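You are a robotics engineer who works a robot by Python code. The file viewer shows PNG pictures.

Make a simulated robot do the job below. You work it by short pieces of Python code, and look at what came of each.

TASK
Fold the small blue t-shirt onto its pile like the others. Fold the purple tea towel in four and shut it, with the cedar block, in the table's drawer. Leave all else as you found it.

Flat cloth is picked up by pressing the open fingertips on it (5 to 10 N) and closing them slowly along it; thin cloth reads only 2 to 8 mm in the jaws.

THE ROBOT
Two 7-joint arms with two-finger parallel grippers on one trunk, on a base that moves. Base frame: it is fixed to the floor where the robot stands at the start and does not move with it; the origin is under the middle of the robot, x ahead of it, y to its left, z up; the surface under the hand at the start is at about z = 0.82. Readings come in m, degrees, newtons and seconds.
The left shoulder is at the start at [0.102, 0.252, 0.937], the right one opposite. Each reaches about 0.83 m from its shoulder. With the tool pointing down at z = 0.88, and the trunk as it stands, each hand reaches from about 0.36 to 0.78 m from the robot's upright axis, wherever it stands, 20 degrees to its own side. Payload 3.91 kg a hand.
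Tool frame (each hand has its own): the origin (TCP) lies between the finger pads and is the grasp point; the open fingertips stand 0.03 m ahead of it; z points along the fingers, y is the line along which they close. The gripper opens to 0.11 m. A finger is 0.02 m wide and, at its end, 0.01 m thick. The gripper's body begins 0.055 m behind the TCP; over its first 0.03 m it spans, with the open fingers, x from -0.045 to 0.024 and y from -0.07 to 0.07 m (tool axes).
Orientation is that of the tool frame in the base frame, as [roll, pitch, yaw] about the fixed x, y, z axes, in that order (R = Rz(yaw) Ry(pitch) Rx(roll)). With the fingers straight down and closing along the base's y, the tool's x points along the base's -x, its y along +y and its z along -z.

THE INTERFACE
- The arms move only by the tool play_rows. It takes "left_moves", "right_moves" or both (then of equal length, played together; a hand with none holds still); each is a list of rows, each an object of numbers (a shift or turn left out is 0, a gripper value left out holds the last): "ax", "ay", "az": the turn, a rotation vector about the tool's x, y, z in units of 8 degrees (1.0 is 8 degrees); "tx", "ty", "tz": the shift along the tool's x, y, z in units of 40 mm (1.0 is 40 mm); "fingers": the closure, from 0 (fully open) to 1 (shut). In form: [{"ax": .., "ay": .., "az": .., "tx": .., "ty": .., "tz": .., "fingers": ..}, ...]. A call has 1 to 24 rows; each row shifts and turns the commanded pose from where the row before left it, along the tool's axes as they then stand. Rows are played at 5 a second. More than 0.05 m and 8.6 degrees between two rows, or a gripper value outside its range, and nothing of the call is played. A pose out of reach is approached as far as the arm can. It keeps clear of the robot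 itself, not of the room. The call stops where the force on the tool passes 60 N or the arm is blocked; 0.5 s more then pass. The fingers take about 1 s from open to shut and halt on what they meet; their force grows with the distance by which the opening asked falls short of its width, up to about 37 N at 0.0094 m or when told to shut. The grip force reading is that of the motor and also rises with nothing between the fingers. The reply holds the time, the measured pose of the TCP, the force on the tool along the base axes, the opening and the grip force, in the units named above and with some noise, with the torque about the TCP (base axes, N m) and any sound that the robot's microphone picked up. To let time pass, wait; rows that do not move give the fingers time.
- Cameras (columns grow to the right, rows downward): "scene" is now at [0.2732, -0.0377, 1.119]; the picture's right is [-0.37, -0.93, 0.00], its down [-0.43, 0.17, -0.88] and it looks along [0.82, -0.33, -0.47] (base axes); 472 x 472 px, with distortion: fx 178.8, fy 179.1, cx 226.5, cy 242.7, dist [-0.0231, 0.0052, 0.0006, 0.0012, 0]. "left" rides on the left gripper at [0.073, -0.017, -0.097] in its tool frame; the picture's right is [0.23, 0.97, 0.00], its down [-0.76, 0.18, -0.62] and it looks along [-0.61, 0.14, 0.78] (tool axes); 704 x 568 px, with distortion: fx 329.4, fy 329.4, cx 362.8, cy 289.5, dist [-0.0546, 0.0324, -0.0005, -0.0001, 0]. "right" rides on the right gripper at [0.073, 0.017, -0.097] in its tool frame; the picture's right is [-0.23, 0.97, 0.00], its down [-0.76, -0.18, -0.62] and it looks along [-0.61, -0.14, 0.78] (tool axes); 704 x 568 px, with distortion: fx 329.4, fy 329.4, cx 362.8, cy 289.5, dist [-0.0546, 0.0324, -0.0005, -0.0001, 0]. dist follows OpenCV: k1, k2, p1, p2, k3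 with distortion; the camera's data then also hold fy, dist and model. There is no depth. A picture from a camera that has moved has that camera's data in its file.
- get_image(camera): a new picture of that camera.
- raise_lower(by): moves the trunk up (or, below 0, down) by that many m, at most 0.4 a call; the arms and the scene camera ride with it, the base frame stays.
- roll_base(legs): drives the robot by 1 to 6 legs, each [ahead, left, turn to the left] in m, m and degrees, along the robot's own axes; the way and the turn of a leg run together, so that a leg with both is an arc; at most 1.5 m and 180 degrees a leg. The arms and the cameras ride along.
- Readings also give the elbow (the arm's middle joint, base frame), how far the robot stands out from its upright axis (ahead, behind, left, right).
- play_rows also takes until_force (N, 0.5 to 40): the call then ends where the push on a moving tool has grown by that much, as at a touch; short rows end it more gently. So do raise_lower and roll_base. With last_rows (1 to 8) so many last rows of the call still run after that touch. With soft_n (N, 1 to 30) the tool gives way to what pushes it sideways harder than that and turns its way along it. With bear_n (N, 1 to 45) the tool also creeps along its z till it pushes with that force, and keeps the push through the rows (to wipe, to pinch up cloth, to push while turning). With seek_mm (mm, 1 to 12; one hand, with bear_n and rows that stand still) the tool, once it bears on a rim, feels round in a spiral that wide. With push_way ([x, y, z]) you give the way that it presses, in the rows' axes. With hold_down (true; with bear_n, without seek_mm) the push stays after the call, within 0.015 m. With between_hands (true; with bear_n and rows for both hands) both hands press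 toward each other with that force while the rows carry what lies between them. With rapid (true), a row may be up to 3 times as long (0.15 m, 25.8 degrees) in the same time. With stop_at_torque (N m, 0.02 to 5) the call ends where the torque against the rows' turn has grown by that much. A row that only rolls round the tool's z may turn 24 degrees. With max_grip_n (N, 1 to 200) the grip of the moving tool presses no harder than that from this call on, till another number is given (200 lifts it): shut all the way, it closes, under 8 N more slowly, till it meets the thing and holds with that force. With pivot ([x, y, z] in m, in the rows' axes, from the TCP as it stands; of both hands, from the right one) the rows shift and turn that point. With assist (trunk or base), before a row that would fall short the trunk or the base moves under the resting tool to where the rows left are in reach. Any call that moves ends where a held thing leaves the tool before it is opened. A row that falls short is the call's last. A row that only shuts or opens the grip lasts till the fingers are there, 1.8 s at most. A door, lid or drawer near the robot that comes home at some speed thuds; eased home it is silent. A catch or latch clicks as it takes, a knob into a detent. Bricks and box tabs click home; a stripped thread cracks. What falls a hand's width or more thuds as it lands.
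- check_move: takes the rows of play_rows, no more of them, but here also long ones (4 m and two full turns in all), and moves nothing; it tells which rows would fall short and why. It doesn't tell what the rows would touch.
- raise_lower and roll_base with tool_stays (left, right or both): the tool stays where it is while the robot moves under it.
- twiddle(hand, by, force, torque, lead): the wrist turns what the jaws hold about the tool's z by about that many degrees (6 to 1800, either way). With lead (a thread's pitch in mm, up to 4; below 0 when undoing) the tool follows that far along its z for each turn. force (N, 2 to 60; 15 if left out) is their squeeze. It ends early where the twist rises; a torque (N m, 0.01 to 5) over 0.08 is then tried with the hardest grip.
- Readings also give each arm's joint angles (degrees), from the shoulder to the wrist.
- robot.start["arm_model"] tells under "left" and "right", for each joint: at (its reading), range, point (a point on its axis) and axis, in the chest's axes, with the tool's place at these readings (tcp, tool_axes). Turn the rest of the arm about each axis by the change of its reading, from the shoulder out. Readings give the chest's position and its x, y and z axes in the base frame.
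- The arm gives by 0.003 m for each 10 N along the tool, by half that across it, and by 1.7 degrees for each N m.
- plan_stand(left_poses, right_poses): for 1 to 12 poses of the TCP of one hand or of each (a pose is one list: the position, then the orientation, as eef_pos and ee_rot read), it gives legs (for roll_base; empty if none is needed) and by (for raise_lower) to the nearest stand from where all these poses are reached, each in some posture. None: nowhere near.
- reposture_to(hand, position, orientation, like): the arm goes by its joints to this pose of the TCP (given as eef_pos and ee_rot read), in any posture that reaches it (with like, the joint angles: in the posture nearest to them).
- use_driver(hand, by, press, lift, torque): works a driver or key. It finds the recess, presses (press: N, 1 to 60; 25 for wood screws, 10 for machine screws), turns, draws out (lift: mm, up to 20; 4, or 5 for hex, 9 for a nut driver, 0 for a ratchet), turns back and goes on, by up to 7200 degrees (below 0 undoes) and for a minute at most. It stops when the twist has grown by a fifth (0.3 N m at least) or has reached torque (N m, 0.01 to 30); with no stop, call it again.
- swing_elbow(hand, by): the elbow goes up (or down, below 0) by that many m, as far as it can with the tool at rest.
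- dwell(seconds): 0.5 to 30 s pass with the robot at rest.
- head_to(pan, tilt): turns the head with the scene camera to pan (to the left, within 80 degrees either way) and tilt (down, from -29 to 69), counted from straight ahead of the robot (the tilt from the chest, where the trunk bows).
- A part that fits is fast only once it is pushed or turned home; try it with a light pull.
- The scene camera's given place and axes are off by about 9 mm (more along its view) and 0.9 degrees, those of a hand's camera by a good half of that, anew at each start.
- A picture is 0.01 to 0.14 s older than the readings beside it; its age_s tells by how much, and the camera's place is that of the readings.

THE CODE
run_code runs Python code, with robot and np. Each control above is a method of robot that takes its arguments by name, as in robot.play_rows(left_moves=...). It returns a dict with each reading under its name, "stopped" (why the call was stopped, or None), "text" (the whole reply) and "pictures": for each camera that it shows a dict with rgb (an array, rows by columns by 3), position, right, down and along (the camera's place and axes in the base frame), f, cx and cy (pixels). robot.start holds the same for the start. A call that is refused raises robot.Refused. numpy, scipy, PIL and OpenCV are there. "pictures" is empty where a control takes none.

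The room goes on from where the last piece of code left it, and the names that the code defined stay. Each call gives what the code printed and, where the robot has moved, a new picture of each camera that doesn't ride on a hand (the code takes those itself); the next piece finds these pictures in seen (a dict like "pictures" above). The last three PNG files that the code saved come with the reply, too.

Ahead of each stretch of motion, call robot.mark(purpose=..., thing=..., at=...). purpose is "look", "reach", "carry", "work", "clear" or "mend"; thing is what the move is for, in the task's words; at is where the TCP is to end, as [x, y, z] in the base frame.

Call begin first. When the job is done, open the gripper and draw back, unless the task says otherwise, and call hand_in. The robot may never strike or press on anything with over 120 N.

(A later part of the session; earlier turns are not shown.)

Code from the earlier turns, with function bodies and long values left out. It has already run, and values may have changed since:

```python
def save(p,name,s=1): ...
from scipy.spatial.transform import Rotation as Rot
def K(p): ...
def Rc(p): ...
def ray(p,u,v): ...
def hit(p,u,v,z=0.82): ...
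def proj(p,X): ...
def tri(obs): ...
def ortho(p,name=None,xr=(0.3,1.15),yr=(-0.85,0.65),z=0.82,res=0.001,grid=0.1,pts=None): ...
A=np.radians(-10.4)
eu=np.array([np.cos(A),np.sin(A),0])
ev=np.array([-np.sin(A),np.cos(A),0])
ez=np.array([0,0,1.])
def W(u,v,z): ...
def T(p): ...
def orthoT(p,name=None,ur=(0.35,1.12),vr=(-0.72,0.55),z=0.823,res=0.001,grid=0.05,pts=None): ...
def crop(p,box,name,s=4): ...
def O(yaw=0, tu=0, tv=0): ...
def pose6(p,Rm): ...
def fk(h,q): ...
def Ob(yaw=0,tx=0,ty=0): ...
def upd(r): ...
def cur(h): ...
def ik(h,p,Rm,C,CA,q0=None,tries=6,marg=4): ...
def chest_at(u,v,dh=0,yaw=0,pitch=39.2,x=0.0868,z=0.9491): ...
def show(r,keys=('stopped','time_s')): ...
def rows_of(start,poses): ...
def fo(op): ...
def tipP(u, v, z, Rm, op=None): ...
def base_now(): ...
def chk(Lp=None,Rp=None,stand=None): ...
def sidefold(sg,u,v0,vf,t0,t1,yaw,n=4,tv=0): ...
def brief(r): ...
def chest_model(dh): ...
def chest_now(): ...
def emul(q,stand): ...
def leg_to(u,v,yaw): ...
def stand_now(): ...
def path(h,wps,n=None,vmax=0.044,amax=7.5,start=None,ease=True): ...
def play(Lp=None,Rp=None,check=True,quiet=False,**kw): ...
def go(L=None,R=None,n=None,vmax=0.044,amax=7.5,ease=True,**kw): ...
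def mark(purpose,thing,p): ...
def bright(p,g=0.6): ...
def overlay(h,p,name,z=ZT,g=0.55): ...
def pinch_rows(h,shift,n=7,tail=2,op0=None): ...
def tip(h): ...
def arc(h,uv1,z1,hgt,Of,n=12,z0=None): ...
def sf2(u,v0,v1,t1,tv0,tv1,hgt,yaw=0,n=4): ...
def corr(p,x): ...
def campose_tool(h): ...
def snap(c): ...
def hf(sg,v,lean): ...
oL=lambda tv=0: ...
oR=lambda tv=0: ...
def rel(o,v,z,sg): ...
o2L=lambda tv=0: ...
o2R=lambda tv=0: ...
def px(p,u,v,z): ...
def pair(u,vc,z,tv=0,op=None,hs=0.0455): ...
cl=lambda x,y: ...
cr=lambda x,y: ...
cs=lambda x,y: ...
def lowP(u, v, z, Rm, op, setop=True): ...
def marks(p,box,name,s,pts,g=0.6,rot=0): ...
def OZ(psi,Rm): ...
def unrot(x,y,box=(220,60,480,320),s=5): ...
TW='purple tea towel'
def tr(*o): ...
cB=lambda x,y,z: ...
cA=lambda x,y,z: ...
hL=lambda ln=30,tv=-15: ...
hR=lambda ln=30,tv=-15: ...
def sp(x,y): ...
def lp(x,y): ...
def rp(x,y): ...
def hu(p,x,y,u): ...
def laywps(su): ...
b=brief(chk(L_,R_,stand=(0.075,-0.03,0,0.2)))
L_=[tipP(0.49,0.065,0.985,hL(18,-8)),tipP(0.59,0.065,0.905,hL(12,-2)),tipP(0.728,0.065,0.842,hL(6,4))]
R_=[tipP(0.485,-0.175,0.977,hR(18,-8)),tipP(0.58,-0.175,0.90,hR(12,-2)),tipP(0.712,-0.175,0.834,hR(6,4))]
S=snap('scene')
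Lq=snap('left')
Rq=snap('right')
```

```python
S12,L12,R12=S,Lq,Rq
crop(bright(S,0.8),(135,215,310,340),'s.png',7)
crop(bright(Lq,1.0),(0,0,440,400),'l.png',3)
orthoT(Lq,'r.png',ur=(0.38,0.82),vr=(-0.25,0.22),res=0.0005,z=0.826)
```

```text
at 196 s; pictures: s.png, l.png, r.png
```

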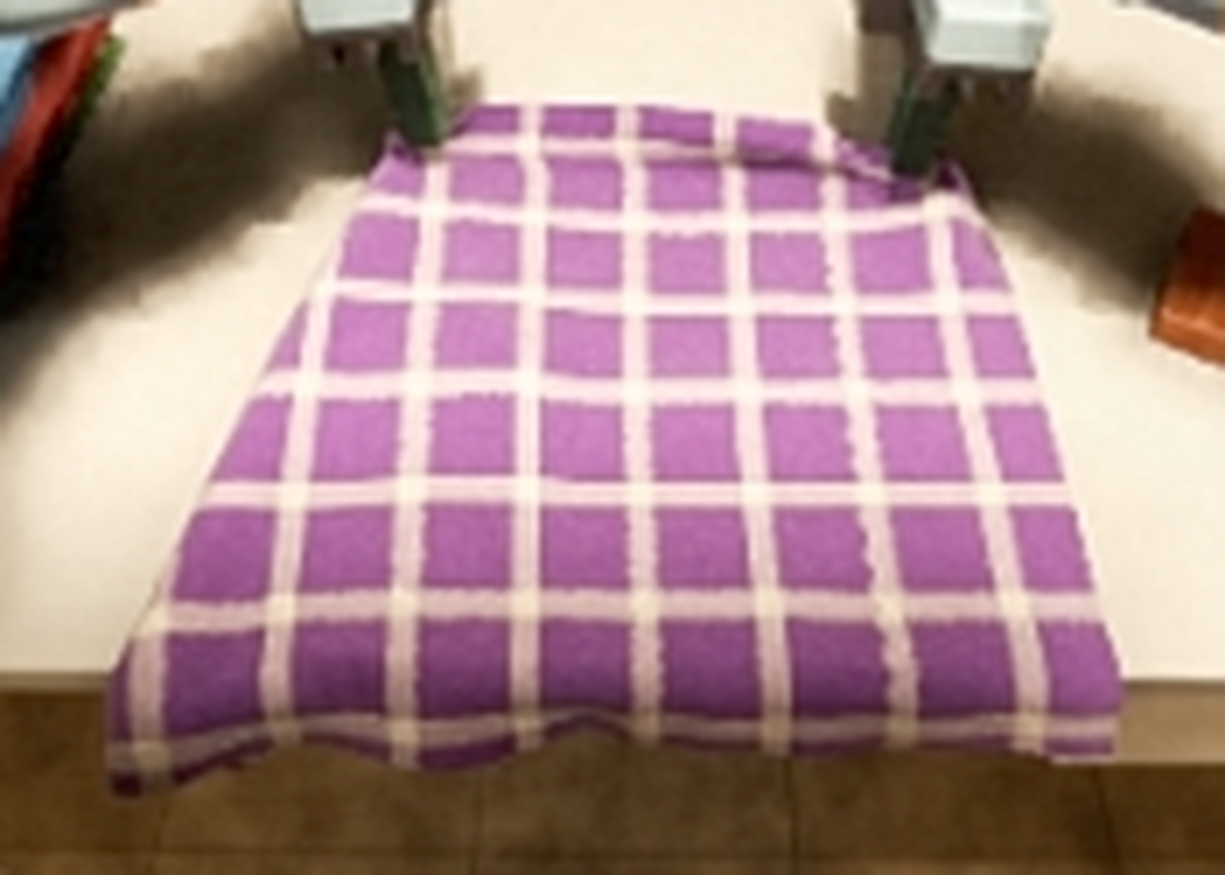

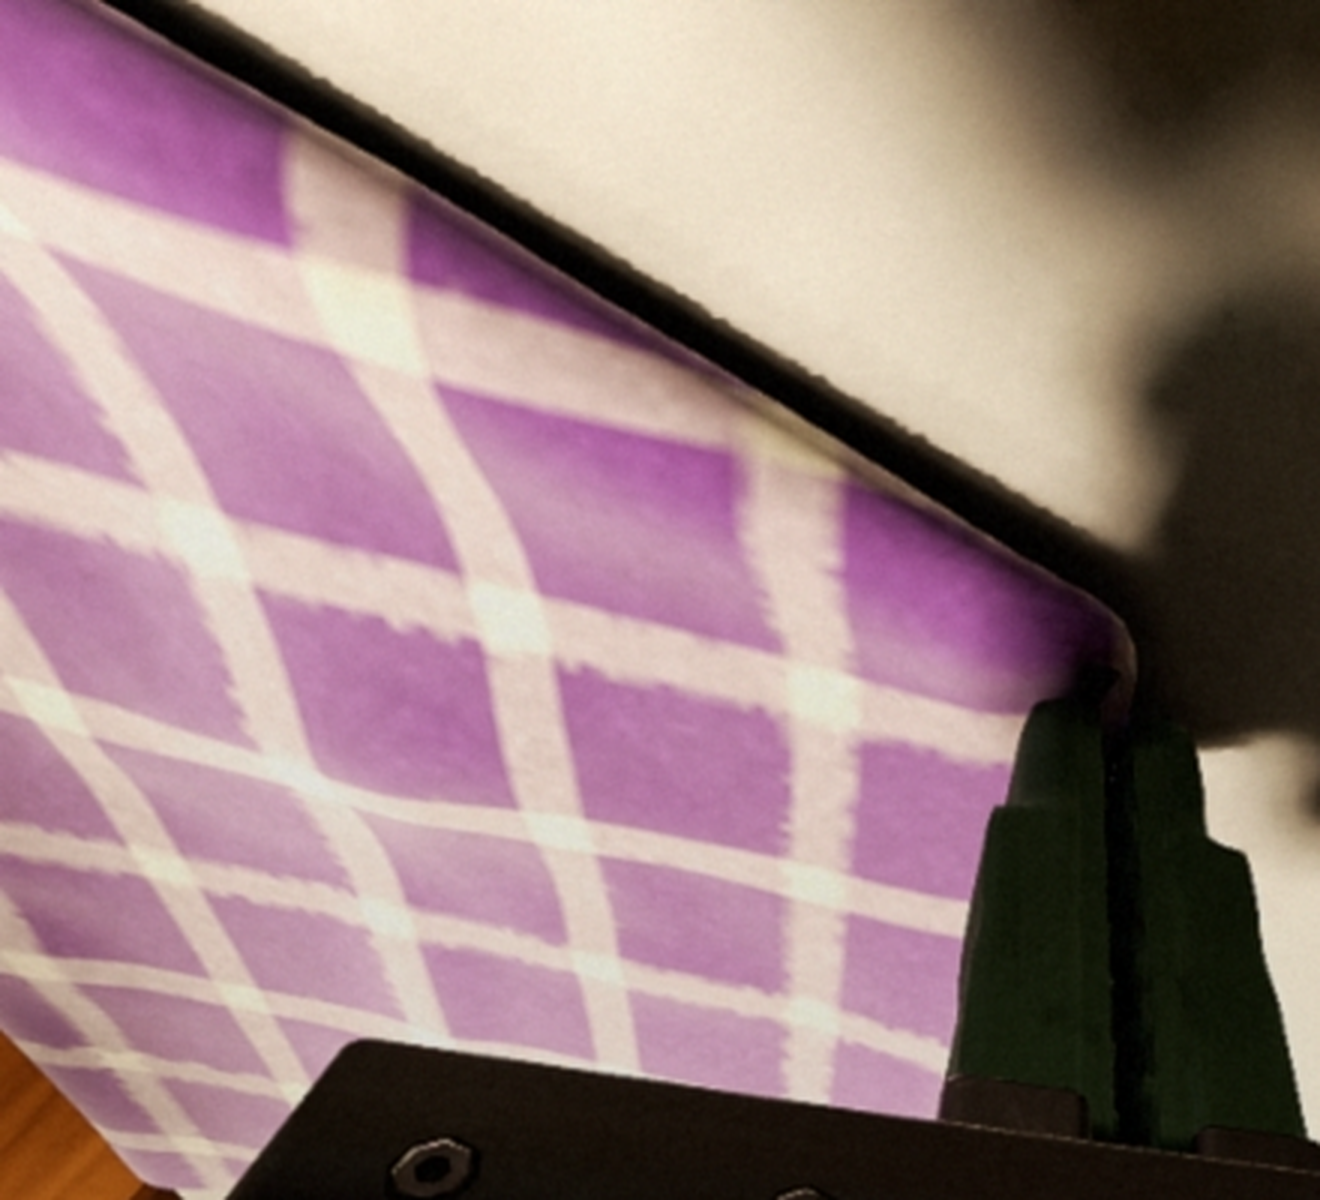

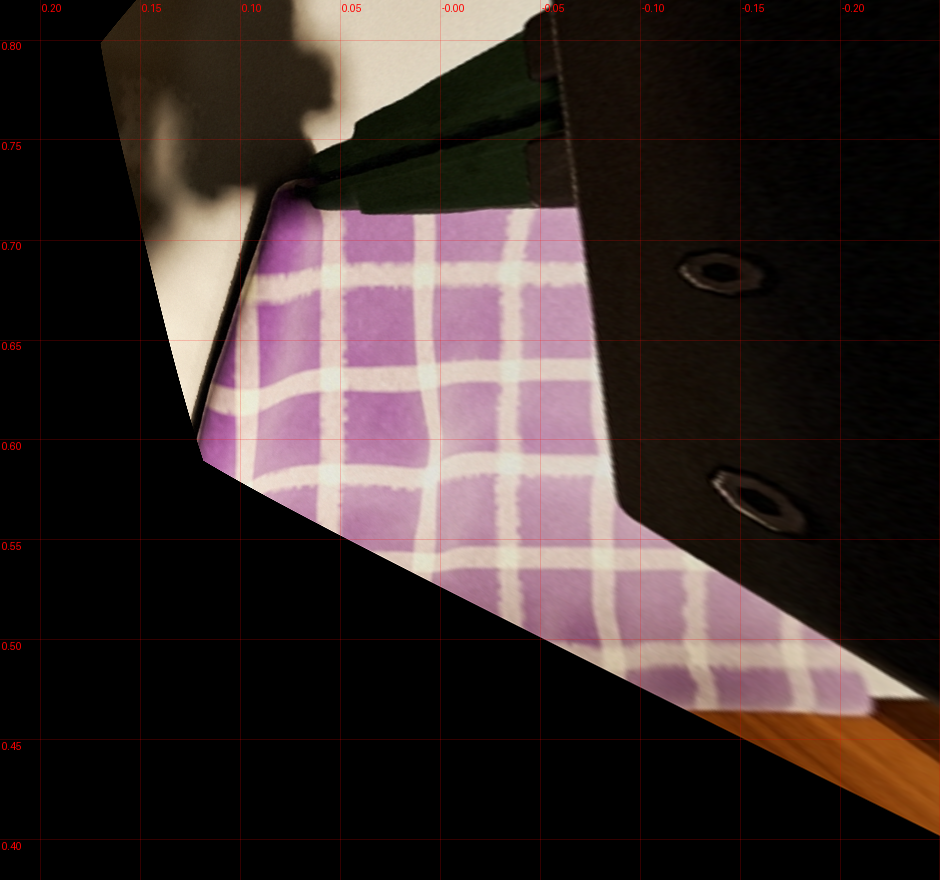

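```python
L_=[tipP(0.715,0.06,0.90,hL(6,12)),tipP(0.665,0.01,0.972,hL(8,22))]
mark('mend',TW,L_[-1])
go(L=L_,vmax=0.03)
S=snap('scene'); crop(bright(S,0.8),(125,170,320,345),'s.png',6)
Lq=snap('left'); save(bright(Lq,0.7),'l.png',1.5)
Rq=snap('right'); save(bright(Rq,0.7),'r.png',1)
```

```text
stopped: None t 198.2
left T [0.6768 0.0152 1.0006] rot [-158.1, 7.4, 82.8] F [-0.3, -0.3, -0.7] open 0.0025 g 12.4 q [115.7, -1.7, -71.7, 30.6, 92.9, -111.8, -52.2] elb [0.47 0.17 1.14]
right T [ 0.7142 -0.1787  0.8629] rot [175.8, 5.6, -100.7] F [0.2, 0.8, -0.6] open 0.0022 g 37.1 q [105.6, 15.3, -82.9, 51.1, 86.0, -86.6, -54.8] elb [ 0.46 -0.35  1.08]
at 199 s; pictures: scene, s.png, l.png, r.png
```

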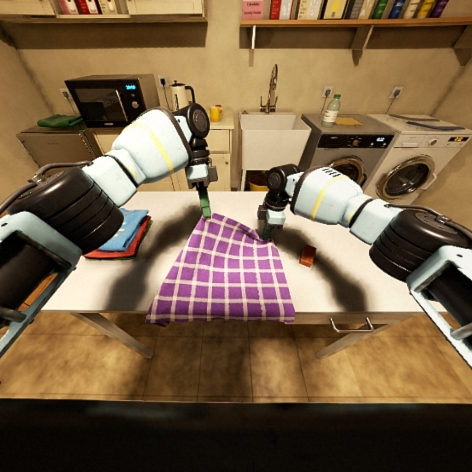

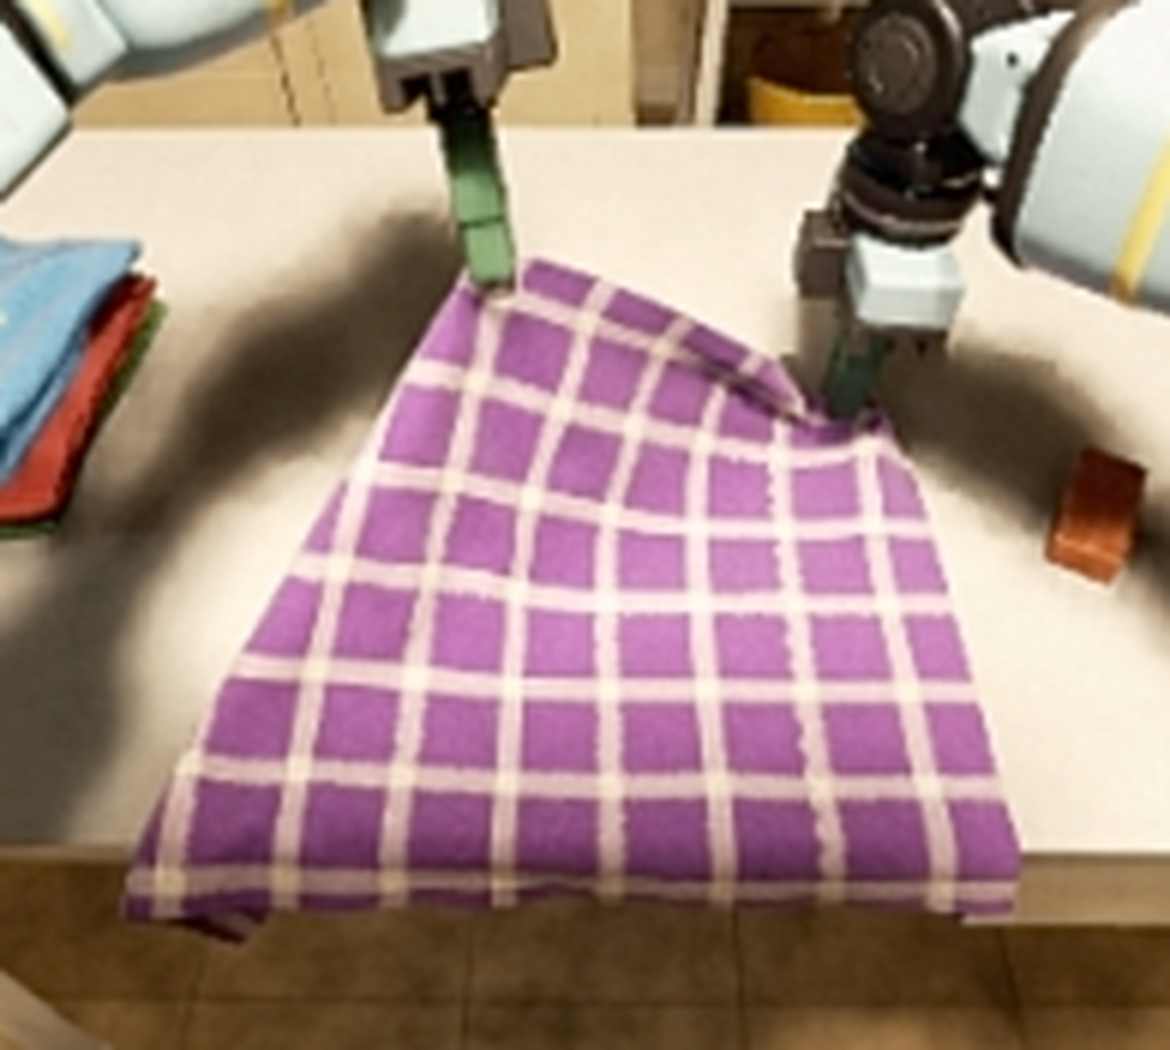

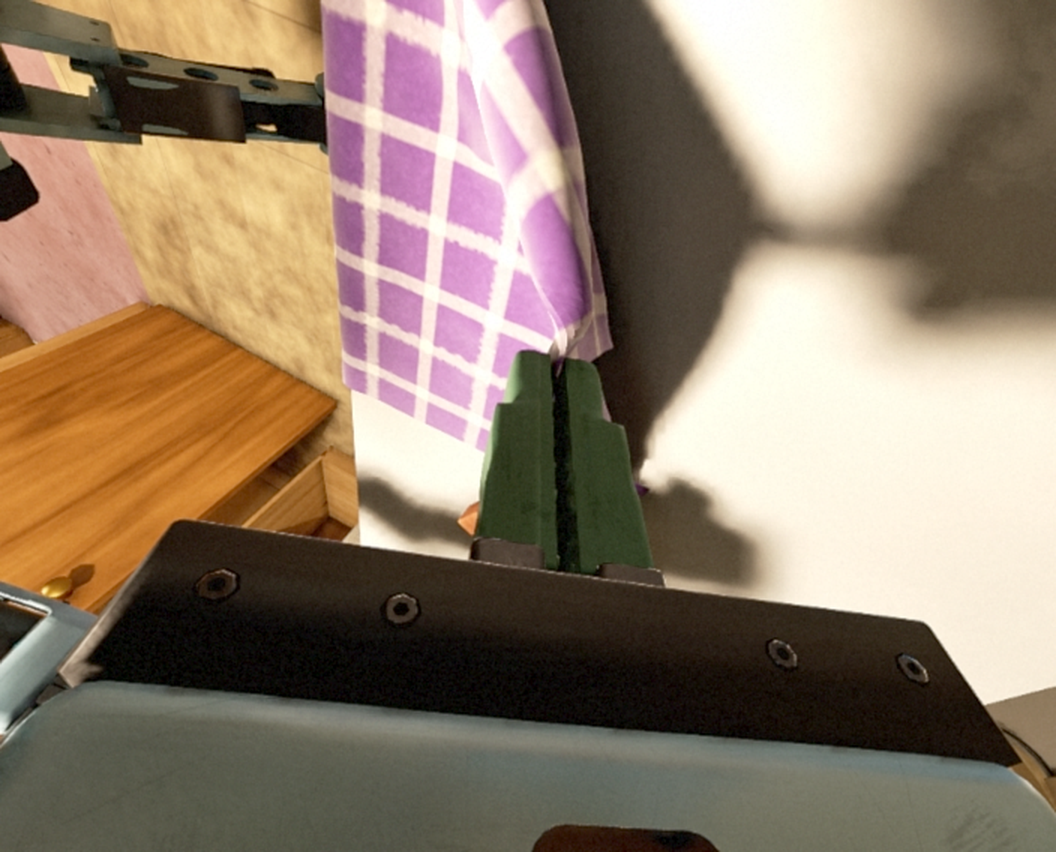

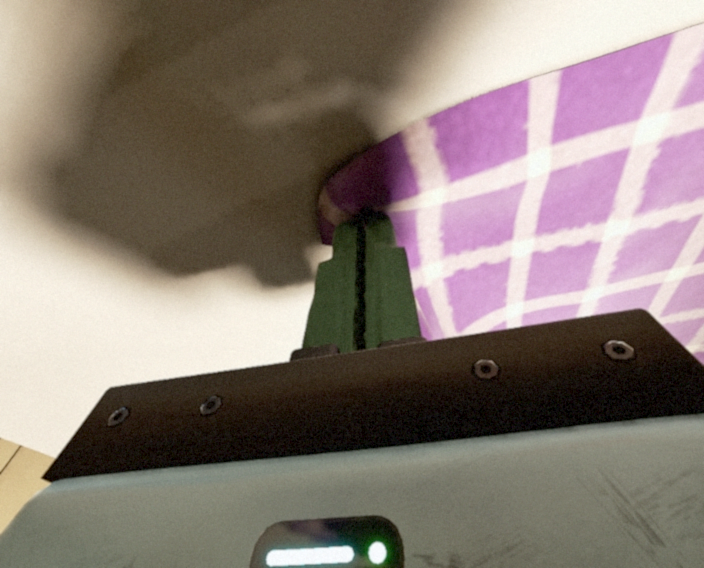

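```python
S13,L13=S,Lq
crop(bright(Lq,1.1),(200,0,460,340),'l.png',4)
for z in (0.824,0.85,0.88): print(z,[np.round(T(hit(Lq,x,y,z)),3) for x,y in ((407,233),(398,165),(385,95),(362,0))])
print([np.round(T(hit(S,125+x/6,170+y/6,z)),3) for x,y,z in ((245,940,0.80),(125,915,0.815),(1015,912,0.815))])
print(np.round(T(Lq['position']),3))
```

```text
0.824 [array([ 0.668, -0.071,  0.824]), array([ 0.64 , -0.014,  0.824]), array([0.613, 0.031, 0.824]), array([0.582, 0.079, 0.824])]
0.85 [array([ 0.67 , -0.054,  0.85 ]), array([ 0.644, -0.003,  0.85 ]), array([0.621, 0.039, 0.85 ]), array([0.592, 0.082, 0.85 ])]
0.88 [array([ 0.673, -0.034,  0.88 ]), array([0.65 , 0.011, 0.88 ]), array([0.63 , 0.047, 0.88 ]), array([0.605, 0.084, 0.88 ])]
[array([0.425, 0.122, 0.8  ]), array([0.431, 0.172, 0.815]), array([ 0.434, -0.216,  0.815])]
[0.689 0.104 1.087]
at 199 s; pictures: l.png
```

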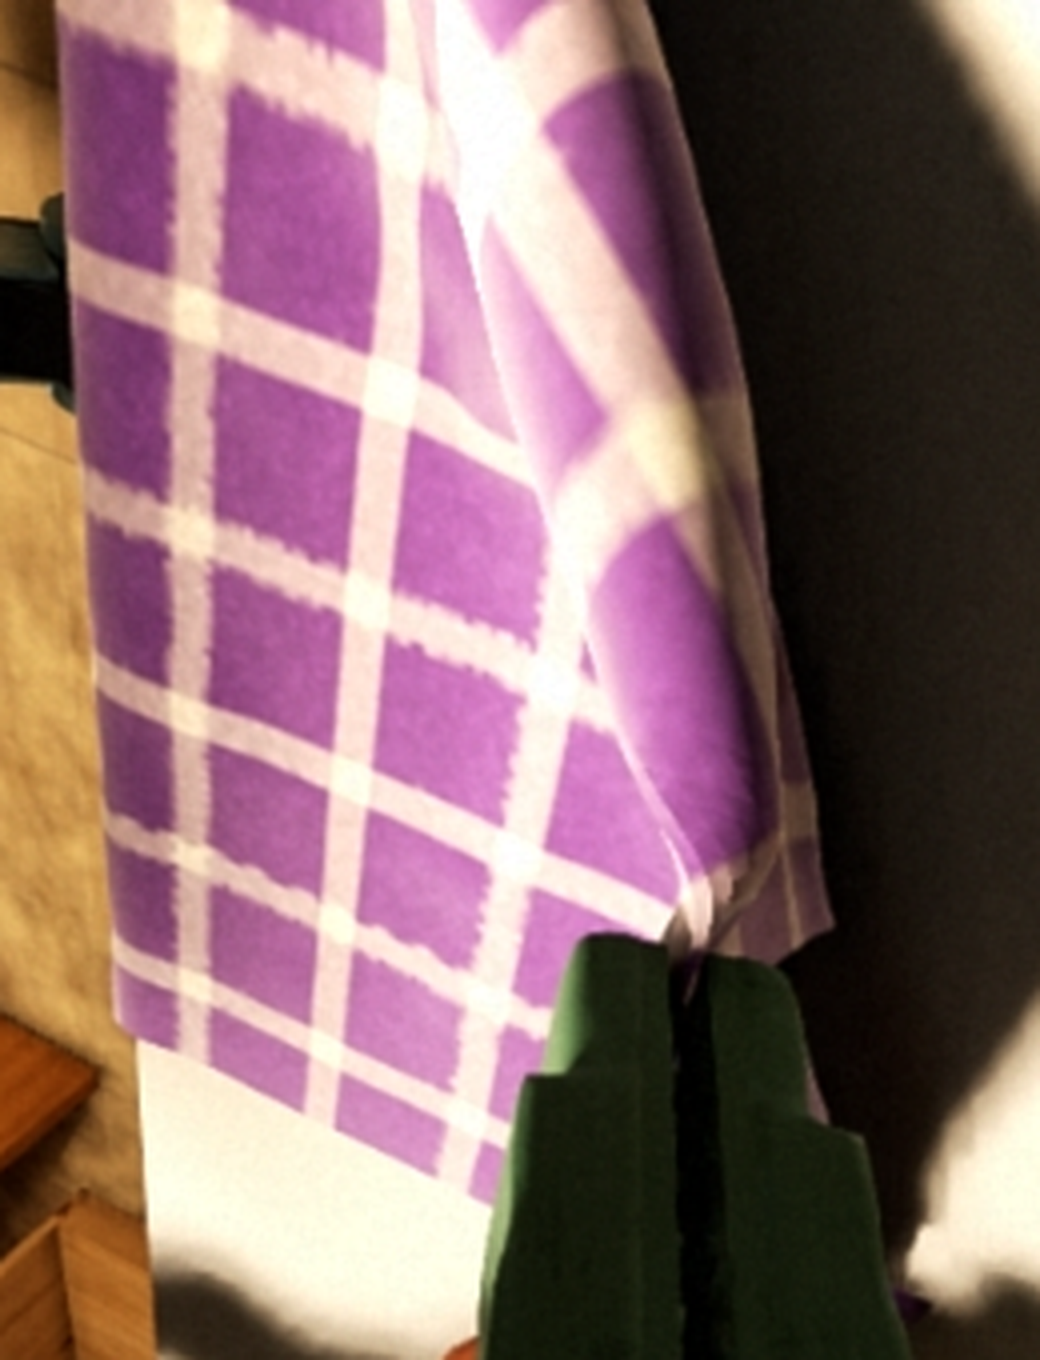

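```python
def seqG(vb=-0.22,lnH=25,tuH=15):
    uL,uR=0.472,0.712
    OL=lambda tu,ln: O(0,tu,-ln)
    OR=lambda tu,ln: O(90,tu,ln)
    L=[tipP(uL,-0.192,0.92,OL(0,0)),tipP(uL,-0.185,0.825,OL(0,0)),tipP(uL,-0.10,1.05,OL(5,10)),tipP(uL,-0.10,1.31,OL(tuH,lnH)),tipP(uL,vb,1.29,OL(tuH,lnH)),tipP(uL,vb+0.24,1.05,OL(15,5)),tipP(uL,vb+0.04,0.835,OL(0,0))]
    R=[tipP(uR,-0.175,0.834,hR(6,4)),tipP(uR,-0.175,0.834,hR(6,4)),tipP(uR,-0.10,1.05,OR(5,0)),tipP(uR,-0.10,1.31,OR(tuH,-10)),tipP(uR,vb,1.29,OR(tuH,-10)),tipP(uR,vb+0.24,1.05,OR(15,-5)),tipP(uR,vb+0.04,0.835,OR(0,0))]
    return L,R
for st in [(0.2,-0.40,40),(0.17,-0.42,35),(0.2,-0.45,45),(0.15,-0.38,30),(0.23,-0.48,50),(0.15,-0.45,35)]:
    L_,R_=seqG()
    print(st,brief(chk(L_,R_,stand=st+(0.2,))))
```

```text
(0.2, -0.4, 40) l[4,5,6|the arm would meet the robot's bod|0.145,10.0]
(0.17, -0.42, 35) l[4,5,6|the arm would meet the robot's bod|0.12,8.0] r[4,6|the arm would meet the robot's bod|0.05,2.0]
(0.2, -0.45, 45) l[4,5,6|the arm would meet the robot's bod|0.106,7.0]
(0.15, -0.38, 30) l[4,5,6|the arm would meet the robot's bod|0.132,9.0] r[4,6|the arm would meet the robot's bod|0.059,3.0]
(0.23, -0.48, 50) l[4,5,6|the arm would meet the robot's bod|0.075,5.0]
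(0.15, -0.45, 35) l[4,5,6|the arm would meet the robot's bod|0.039,3.0] r[4,5,6,7|the arm would meet the robot's bod|0.201,11.0]
at 199 s; pictures: scene
```

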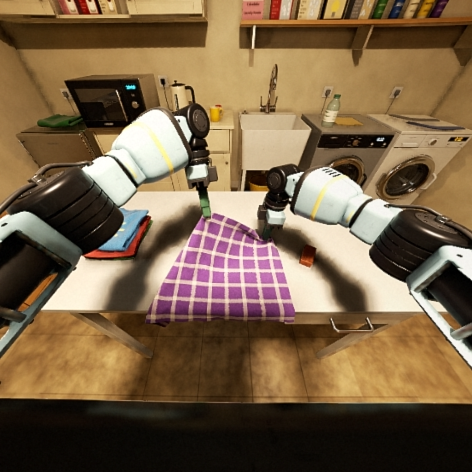

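```python
import itertools
for st in [(0.15,-0.45,40),(0.18,-0.50,45),(0.22,-0.53,52),(0.26,-0.55,60)]:
  for lnH,tuH in [(10,0),(25,0),(0,10),(35,-10)]:
    L_,R_=seqG(lnH=lnH,tuH=tuH)
    print(st,lnH,tuH,brief(chk(L_,R_,stand=st+(0.2,))))
```

```text
(0.15, -0.45, 40) 10 0 l[5,6|the arm would meet the robot's bod|0.062,0.0] r[4,5,6,7|the arm is stretched|0.16,7.0]
(0.15, -0.45, 40) 25 0 l[5,6|the arm would meet the robot's bod|0.084,0.0] r[4,5,6,7|the arm is stretched|0.16,7.0]
(0.15, -0.45, 40) 0 10 l[5,6|the arm would meet the robot's bod|0.101,0.0] r[4,5,6,7|the arm is stretched|0.116,5.0]
(0.15, -0.45, 40) 35 -10 l[5,6|the arm would meet the robot's bod|0.044,0.0] r[4,5,6,7|the arm is stretched|0.188,13.0]
(0.18, -0.5, 45) 10 0 l[5|the arm would meet the robot's bod|0.039,0.0] r[4,5,6,7|the arm is stretched|0.171,8.0]
(0.18, -0.5, 45) 25 0 l[5,6|the arm would meet the robot's bod|0.051,0.0] r[4,5,6,7|the arm is stretched|0.171,8.0]
(0.18, -0.5, 45) 0 10 l[5,6|the arm would meet the robot's bod|0.07,0.0] r[4,5,6,7|the arm is stretched|0.126,6.0]
(0.18, -0.5, 45) 35 -10 l[5|the arm would meet the robot's bod|0.011,0.0] r[4,5,6,7|the arm would meet the robot's bod|0.196,14.0]
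(0.22, -0.53, 52) 10 0 l[5|the arm would meet the robot's bod|0.033,0.0] r[4,5,6|the arm is stretched|0.117,5.0]
(0.22, -0.53, 52) 25 0 l[5,6|the arm would meet the robot's bod|0.041,0.0] r[4,5,6|the arm is stretched|0.117,5.0]
(0.22, -0.53, 52) 0 10 l[5,6|the arm would meet the robot's bod|0.07,0.0] r[4,6|the arm is stretched|0.065,3.0]
(0.22, -0.53, 52) 35 -10 r[4,5,6|the arm is stretched|0.15,10.0]
(0.26, -0.55, 60) 10 0 l[5|the arm would meet the robot's bod|0.033,0.0] r[4|joint 6 at its end (1 is at the sh|0.06,3.0]
(0.26, -0.55, 60) 25 0 l[5|the arm would meet the robot's bod|0.039,0.0] r[4|joint 6 at its end (1 is at the sh|0.06,3.0]
(0.26, -0.55, 60) 0 10 l[5,6|the arm would meet the robot's bod|0.111,0.0] r[4|joint 6 at its end (1 is at the sh|0.003,0.0]
(0.26, -0.55, 60) 35 -10 r[4,5|joint 6 at its end (1 is at the sh|0.1,7.0]
at 199 s; pictures: scene
```

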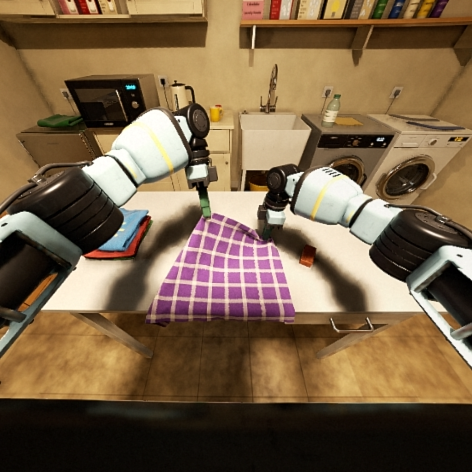

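```python
def TR(yaw,tau,lam,Rm):
    # tilt fingers away along heading 'yaw' by tau, and toward robot's left by lam
    f=np.cos(np.radians(yaw))*eu+np.sin(np.radians(yaw))*ev; l=np.cross(ez,f)
    return (Rot.from_rotvec(-l*np.radians(tau))*Rot.from_rotvec(f*np.radians(lam))).as_matrix()@Rm
def seqG(yaw,vb,tl,ll,tr_,lr,zt=1.30):
    uL,uR=0.472,0.712
    OL=lambda t,l: TR(yaw,t,-l,O(0))
    OR=lambda t,l: TR(yaw,t,l,O(90))
    L=[tipP(uL,-0.185,0.825,OL(0,0)),tipP(uL,-0.12,1.05,OL(tl/2,ll/2)),tipP(uL,vb+0.02,zt,OL(tl,ll)),tipP(uL,vb,zt-0.03,OL(tl,ll)),tipP(uL,vb+0.22,1.06,OL(25,15)),tipP(uL,vb+0.04,0.835,OL(0,0))]
    R=[tipP(uR,-0.175,0.834,hR(6,4)),tipP(uR,-0.12,1.05,OR(tr_/2,lr/2)),tipP(uR,vb+0.02,zt,OR(tr_,lr)),tipP(uR,vb,zt-0.03,OR(tr_,lr)),tipP(uR,vb+0.22,1.06,OR(40,20)),tipP(uR,vb+0.04,0.835,OR(10,5))]
    return L,R
for st in [(0.18,-0.50,45),(0.20,-0.52,50),(0.17,-0.46,40)]:
  for vb in (-0.20,-0.15):
   for tl,ll,tr_,lr in [(10,35,45,20),(20,45,40,35)]:
    L_,R_=seqG(st[2],vb,tl,ll,tr_,lr)
    print(st,vb,tl,ll,brief(chk(L_,R_,stand=st+(0.2,))))
```

```text
(0.18, -0.5, 45) -0.2 10 35 OK every row is in reach
(0.18, -0.5, 45) -0.2 20 45 OK every row is in reach
(0.18, -0.5, 45) -0.15 10 35 OK every row is in reach
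(0.18, -0.5, 45) -0.15 20 45 OK every row is in reach
(0.2, -0.52, 50) -0.2 10 35 OK every row is in reach
(0.2, -0.52, 50) -0.2 20 45 OK every row is in reach
(0.2, -0.52, 50) -0.15 10 35 OK every row is in reach
(0.2, -0.52, 50) -0.15 20 45 OK every row is in reach
(0.17, -0.46, 40) -0.2 10 35 OK every row is in reach
(0.17, -0.46, 40) -0.2 20 45 l[4|the arm would meet the robot's bod|0.024,0.0]
(0.17, -0.46, 40) -0.15 10 35 OK every row is in reach
(0.17, -0.46, 40) -0.15 20 45 OK every row is in reach
at 199 s; pictures: scene
```

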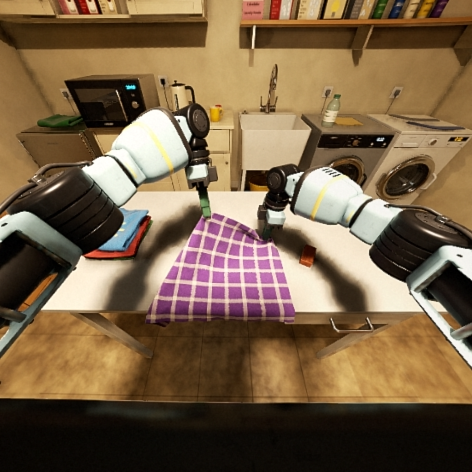

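```python
stG=(0.175,-0.47,42)
def rel_now(q,stand):
    # pose that rides to q when the base goes to stand
    b,h=base_now(); Rz=Rot.from_euler('z',h-(A+np.radians(stand[2]))).as_matrix()
    return (b+Rz@(q[0]-W(stand[0],stand[1],0)),Rz@q[1])+tuple(q[2:])
hov=tipP(0.472,-0.188,0.915,O(0),0.03)
hv=rel_now(hov,stG)
p1=path('left',[tipP(0.69,0.025,0.895,hL(6,12))],n=4)
p1+=[tipP(0.69,0.025,0.897,hL(6,12),0.015),tipP(0.69,0.025,0.905,hL(6,12),0.03),tipP(0.688,0.025,0.925,hL(6,10),0.03)]
p2=path('left',[tipP(0.62,0.01,0.96,O(-72,0,0)),hv[:2]],start=p1[-1][:2])
mark('clear',TW,hv)
play(Lp=p1+p2)
Lq=snap('left'); save(bright(Lq,0.7),'l.png',1)
S=snap('scene'); save(S,'s.png',2)
```

```text
stopped: None t 202.2
left T [ 0.4849 -0.0285  0.9448] rot [179.9, -0.2, 127.9] F [-0.3, -0.2, -0.3] open 0.0302 g 0.0 q [108.3, 16.0, -81.1, 108.6, 84.3, -98.9, 49.7] elb [0.46 0.28 1.09]
right T [ 0.7142 -0.1783  0.863 ] rot [175.8, 5.6, -100.7] F [-0.2, 0.7, -0.8] open 0.0022 g 36.8 q [105.7, 15.4, -82.8, 51.3, 86.0, -86.7, -54.7] elb [ 0.46 -0.35  1.08]
at 202 s; pictures: scene, l.png, s.png
```

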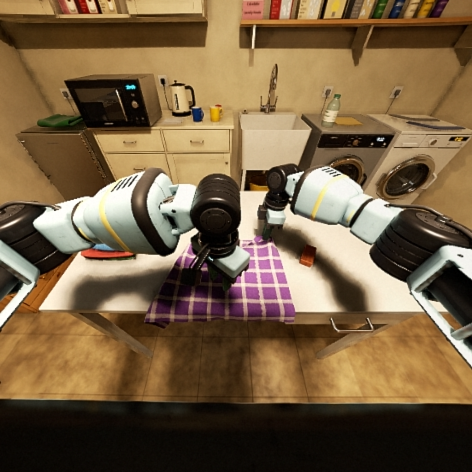

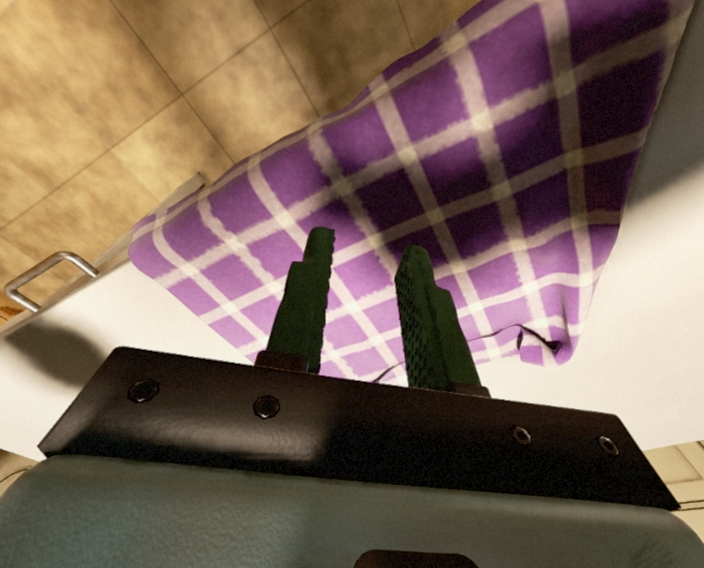

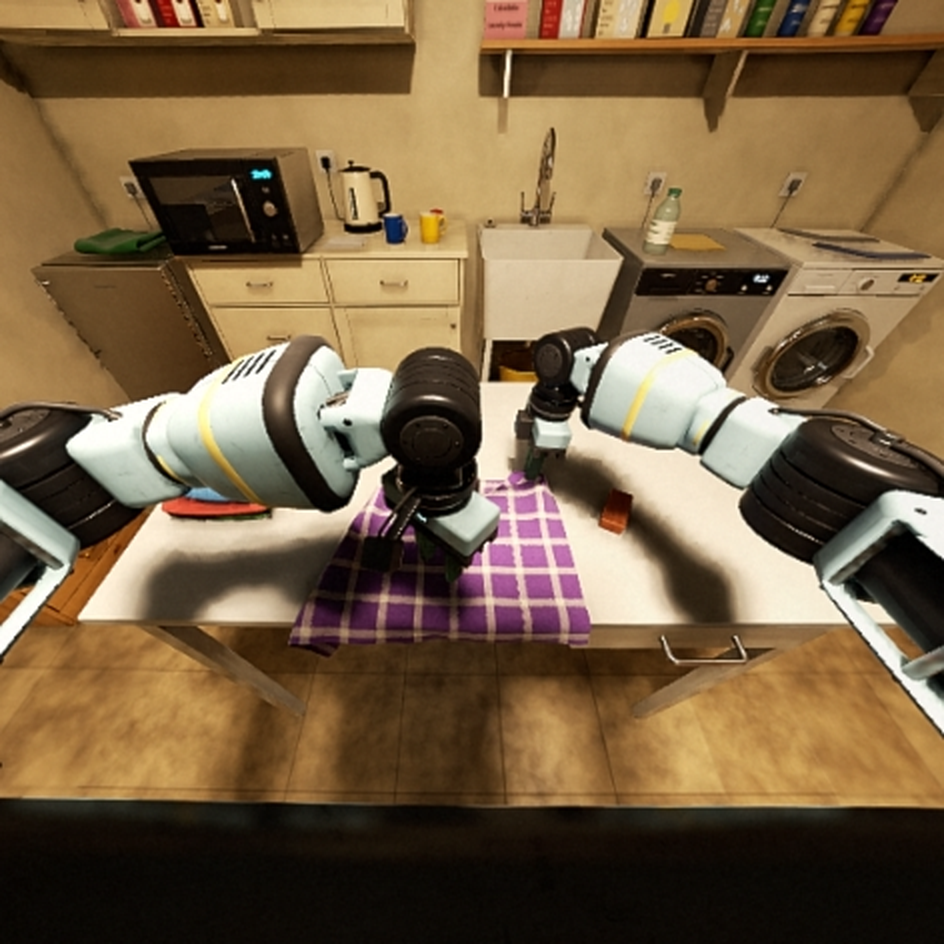

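```python
S14,L14=S,Lq
mark('reach',TW,hov)
r=robot.roll_base(legs=[leg_to(*stG)],tool_stays='right'); upd(r); show(r); print(stand_now(),tip('left'),tip('right'))
Lq=snap('left'); overlay('left',Lq,'l.png',z=0.824,g=0.7)
S=snap('scene'); save(S,'s.png',2)
```

```text
stopped: None t 211.6
left T [ 0.471  -0.1888  0.945 ] rot [179.9, -0.1, 169.2] F [-0.1, -0.4, -0.6] open 0.0302 g 0.0 q [108.4, 16.0, -81.1, 108.7, 84.3, -99.0, 49.8] elb [0.25 0.03 1.09]
right T [ 0.7147 -0.1814  0.8629] rot [175.7, 5.4, -101.0] F [-0.7, 0.5, -1.0] open 0.0022 g 36.8 q [104.0, 26.4, -83.3, 74.4, 83.0, -82.4, -1.1] elb [ 0.69 -0.51  1.07]
[ 0.171 -0.467 41.4  ] [ 0.47096341 -0.18872126  0.91500009] [ 0.71246143 -0.17852724  0.83311721]
at 212 s; pictures: scene, l.png, s.png
```

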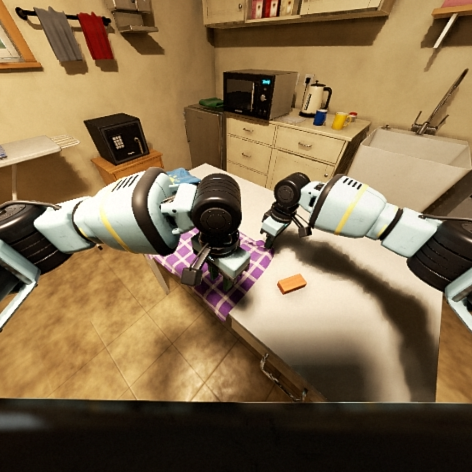

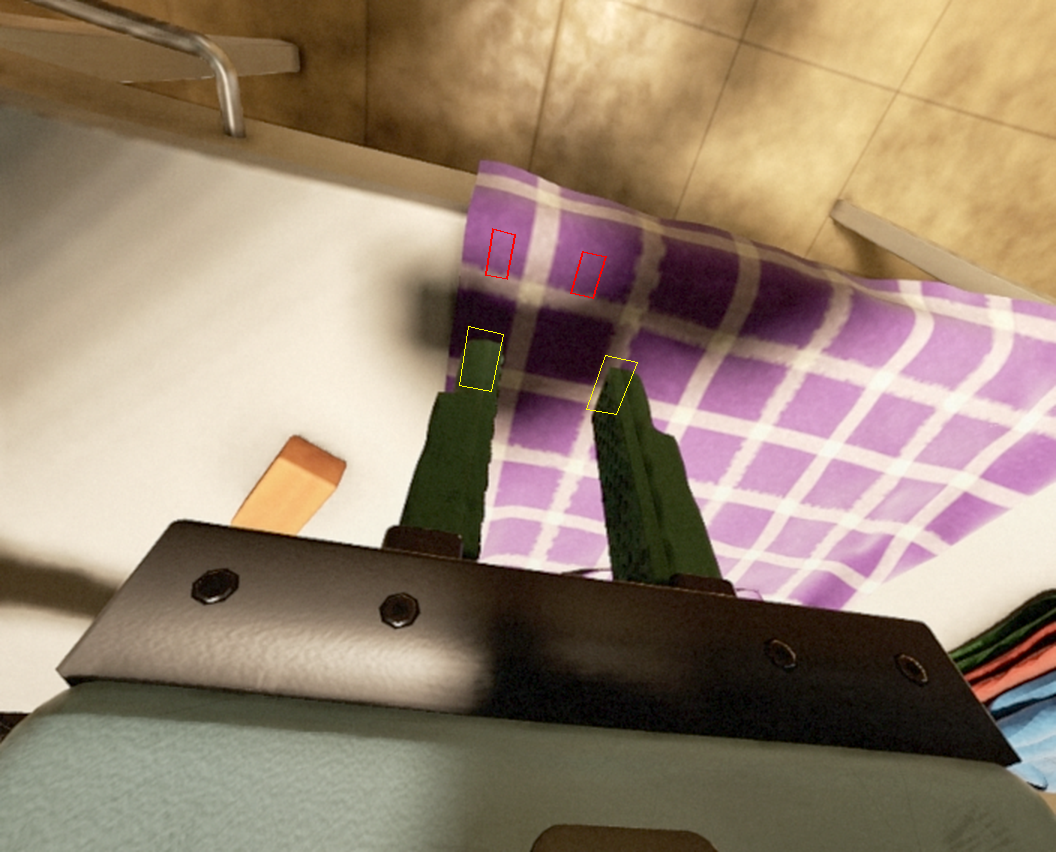

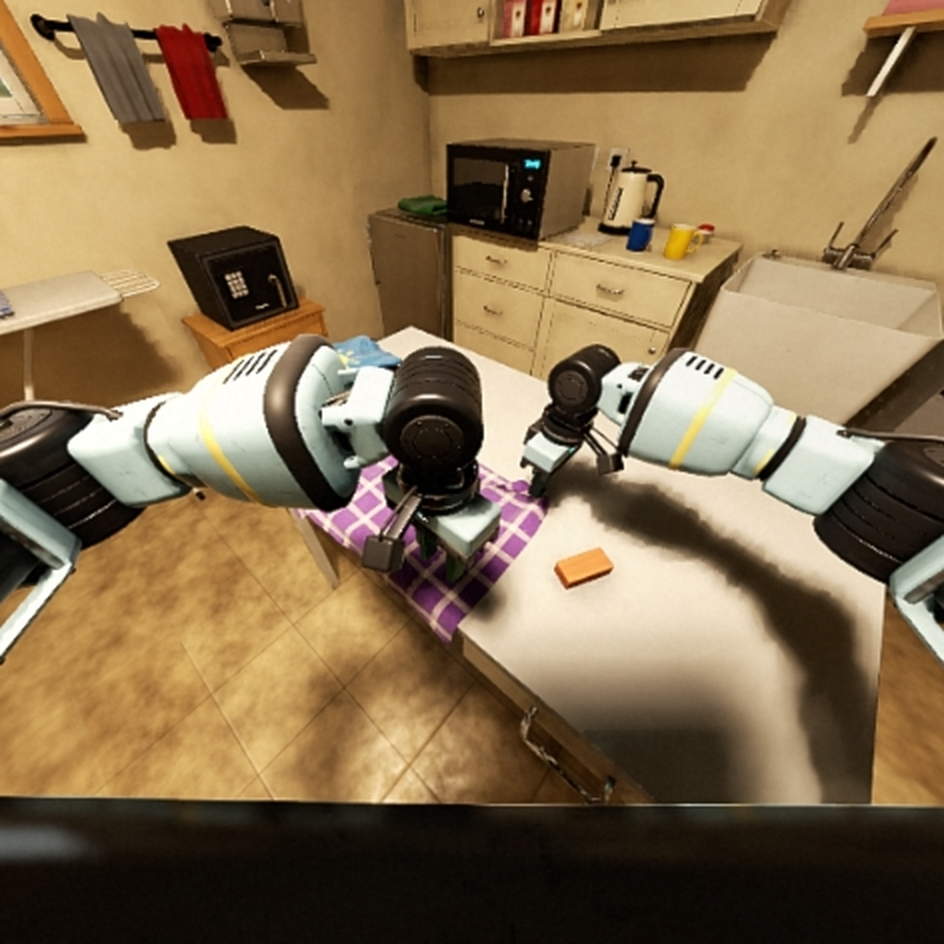

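```python
L15,S15=Lq,S
q=tipP(0.472,-0.193,0.829,O(0))
mark('reach',TW,q)
go(L=[q],quiet=True)
r=robot.play_rows(left_moves=[{}]*4+pinch_rows('left',ev*0.015),bear_n=7); upd(r); show(r); print(tip('left'))
Lq=snap('left'); save(bright(Lq,0.7),'l.png',1.5)
```

```text
stopped: None t 215.2
left T [ 0.4725 -0.1791  0.8505] rot [-179.8, -0.1, 169.5] F [-0.5, -1.3, 8.5] open 0.0014 g 37.4 q [99.6, 17.5, -87.5, 105.5, 73.6, -91.7, 46.0] elb [0.24 0.02 1.04]
right T [ 0.7146 -0.1815  0.863 ] rot [175.7, 5.4, -101.0] F [-0.5, 0.6, -1.1] open 0.0022 g 37.0 q [104.0, 26.5, -83.3, 74.5, 83.0, -82.4, -1.0] elb [ 0.69 -0.51  1.07]
left_mean force [-0.19, -1.92, 6.32]
right_mean force [-0.52, 0.74, -0.98]
[ 0.47244952 -0.17925209  0.82050023]
at 215 s; pictures: scene, l.png
```

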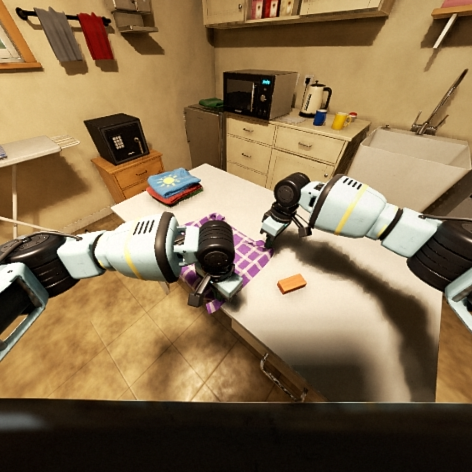

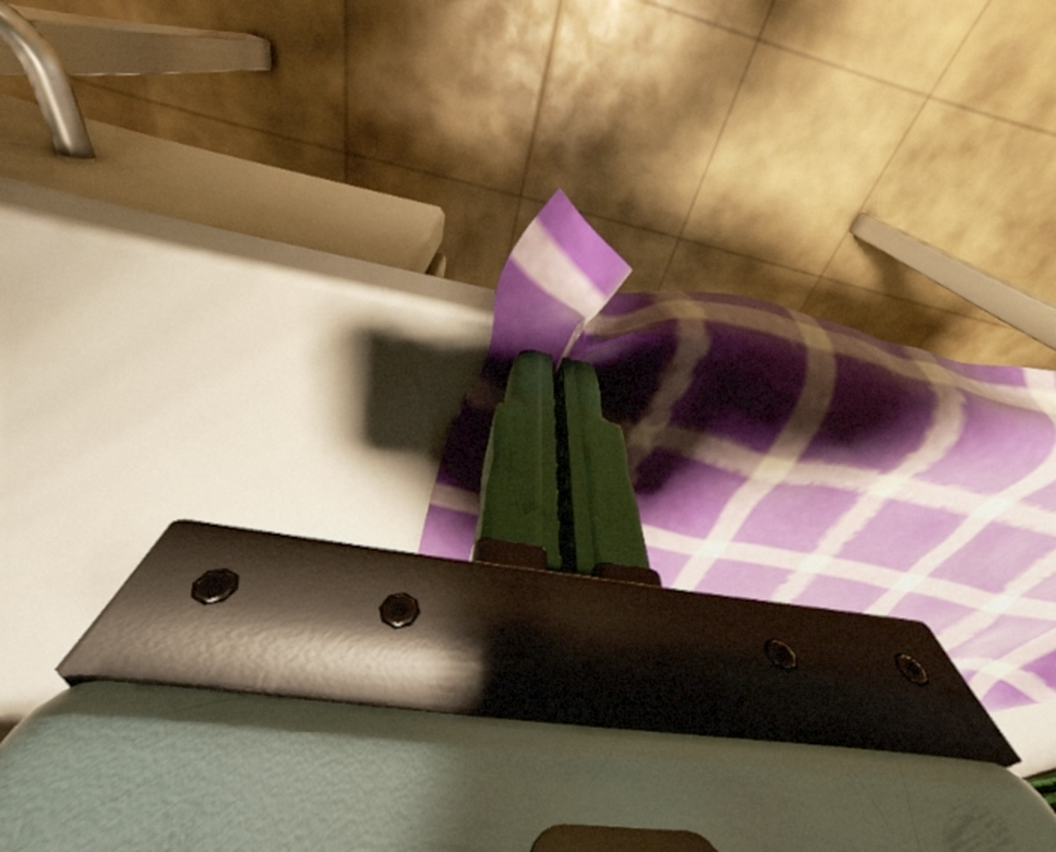

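```python
yawG=41.4
OL=lambda t,l: TR(yawG,t,-l,O(0))
OR=lambda t,l: TR(yawG,t,l,O(90))
L_=[tipP(0.472,-0.17,0.87,OL(0,2)),tipP(0.475,-0.10,1.05,OL(5,17)),tipP(0.478,-0.12,1.23,OL(9,30)),tipP(0.478,-0.165,1.32,OL(10,35))]
R_=[tipP(0.71,-0.17,0.875,OR(2,3)),tipP(0.713,-0.10,1.05,OR(24,12)),tipP(0.716,-0.12,1.23,OR(40,18)),tipP(0.716,-0.165,1.32,OR(45,20))]
mark('work',TW,R_[-1])
go(L=L_,R=R_,vmax=0.033)
S=snap('scene'); save(S,'s.png',2)
Lq=snap('left'); save(bright(Lq,0.7),'l.png',1)
Rq=snap('right'); save(bright(Rq,0.7),'r.png',1)
```

```text
stopped: None t 219.1
left T [ 0.4627 -0.1566  1.3416] rot [-159.2, 30.2, 172.4] F [3.4, -0.9, -0.8] open 0.0014 g 37.1 q [137.6, 21.3, -49.4, 88.3, 110.2, -100.0, 38.5] elb [0.2  0.03 1.27]
right T [ 0.7071 -0.1862  1.3403] rot [-150.9, 40.5, -80.8] F [-2.5, 0.3, -1.4] open 0.0022 g 37.0 q [139.1, 31.0, -61.9, 82.6, 82.6, -88.0, -3.1] elb [ 0.69 -0.55  1.26]
at 221 s; pictures: scene, s.png, l.png, r.png
```

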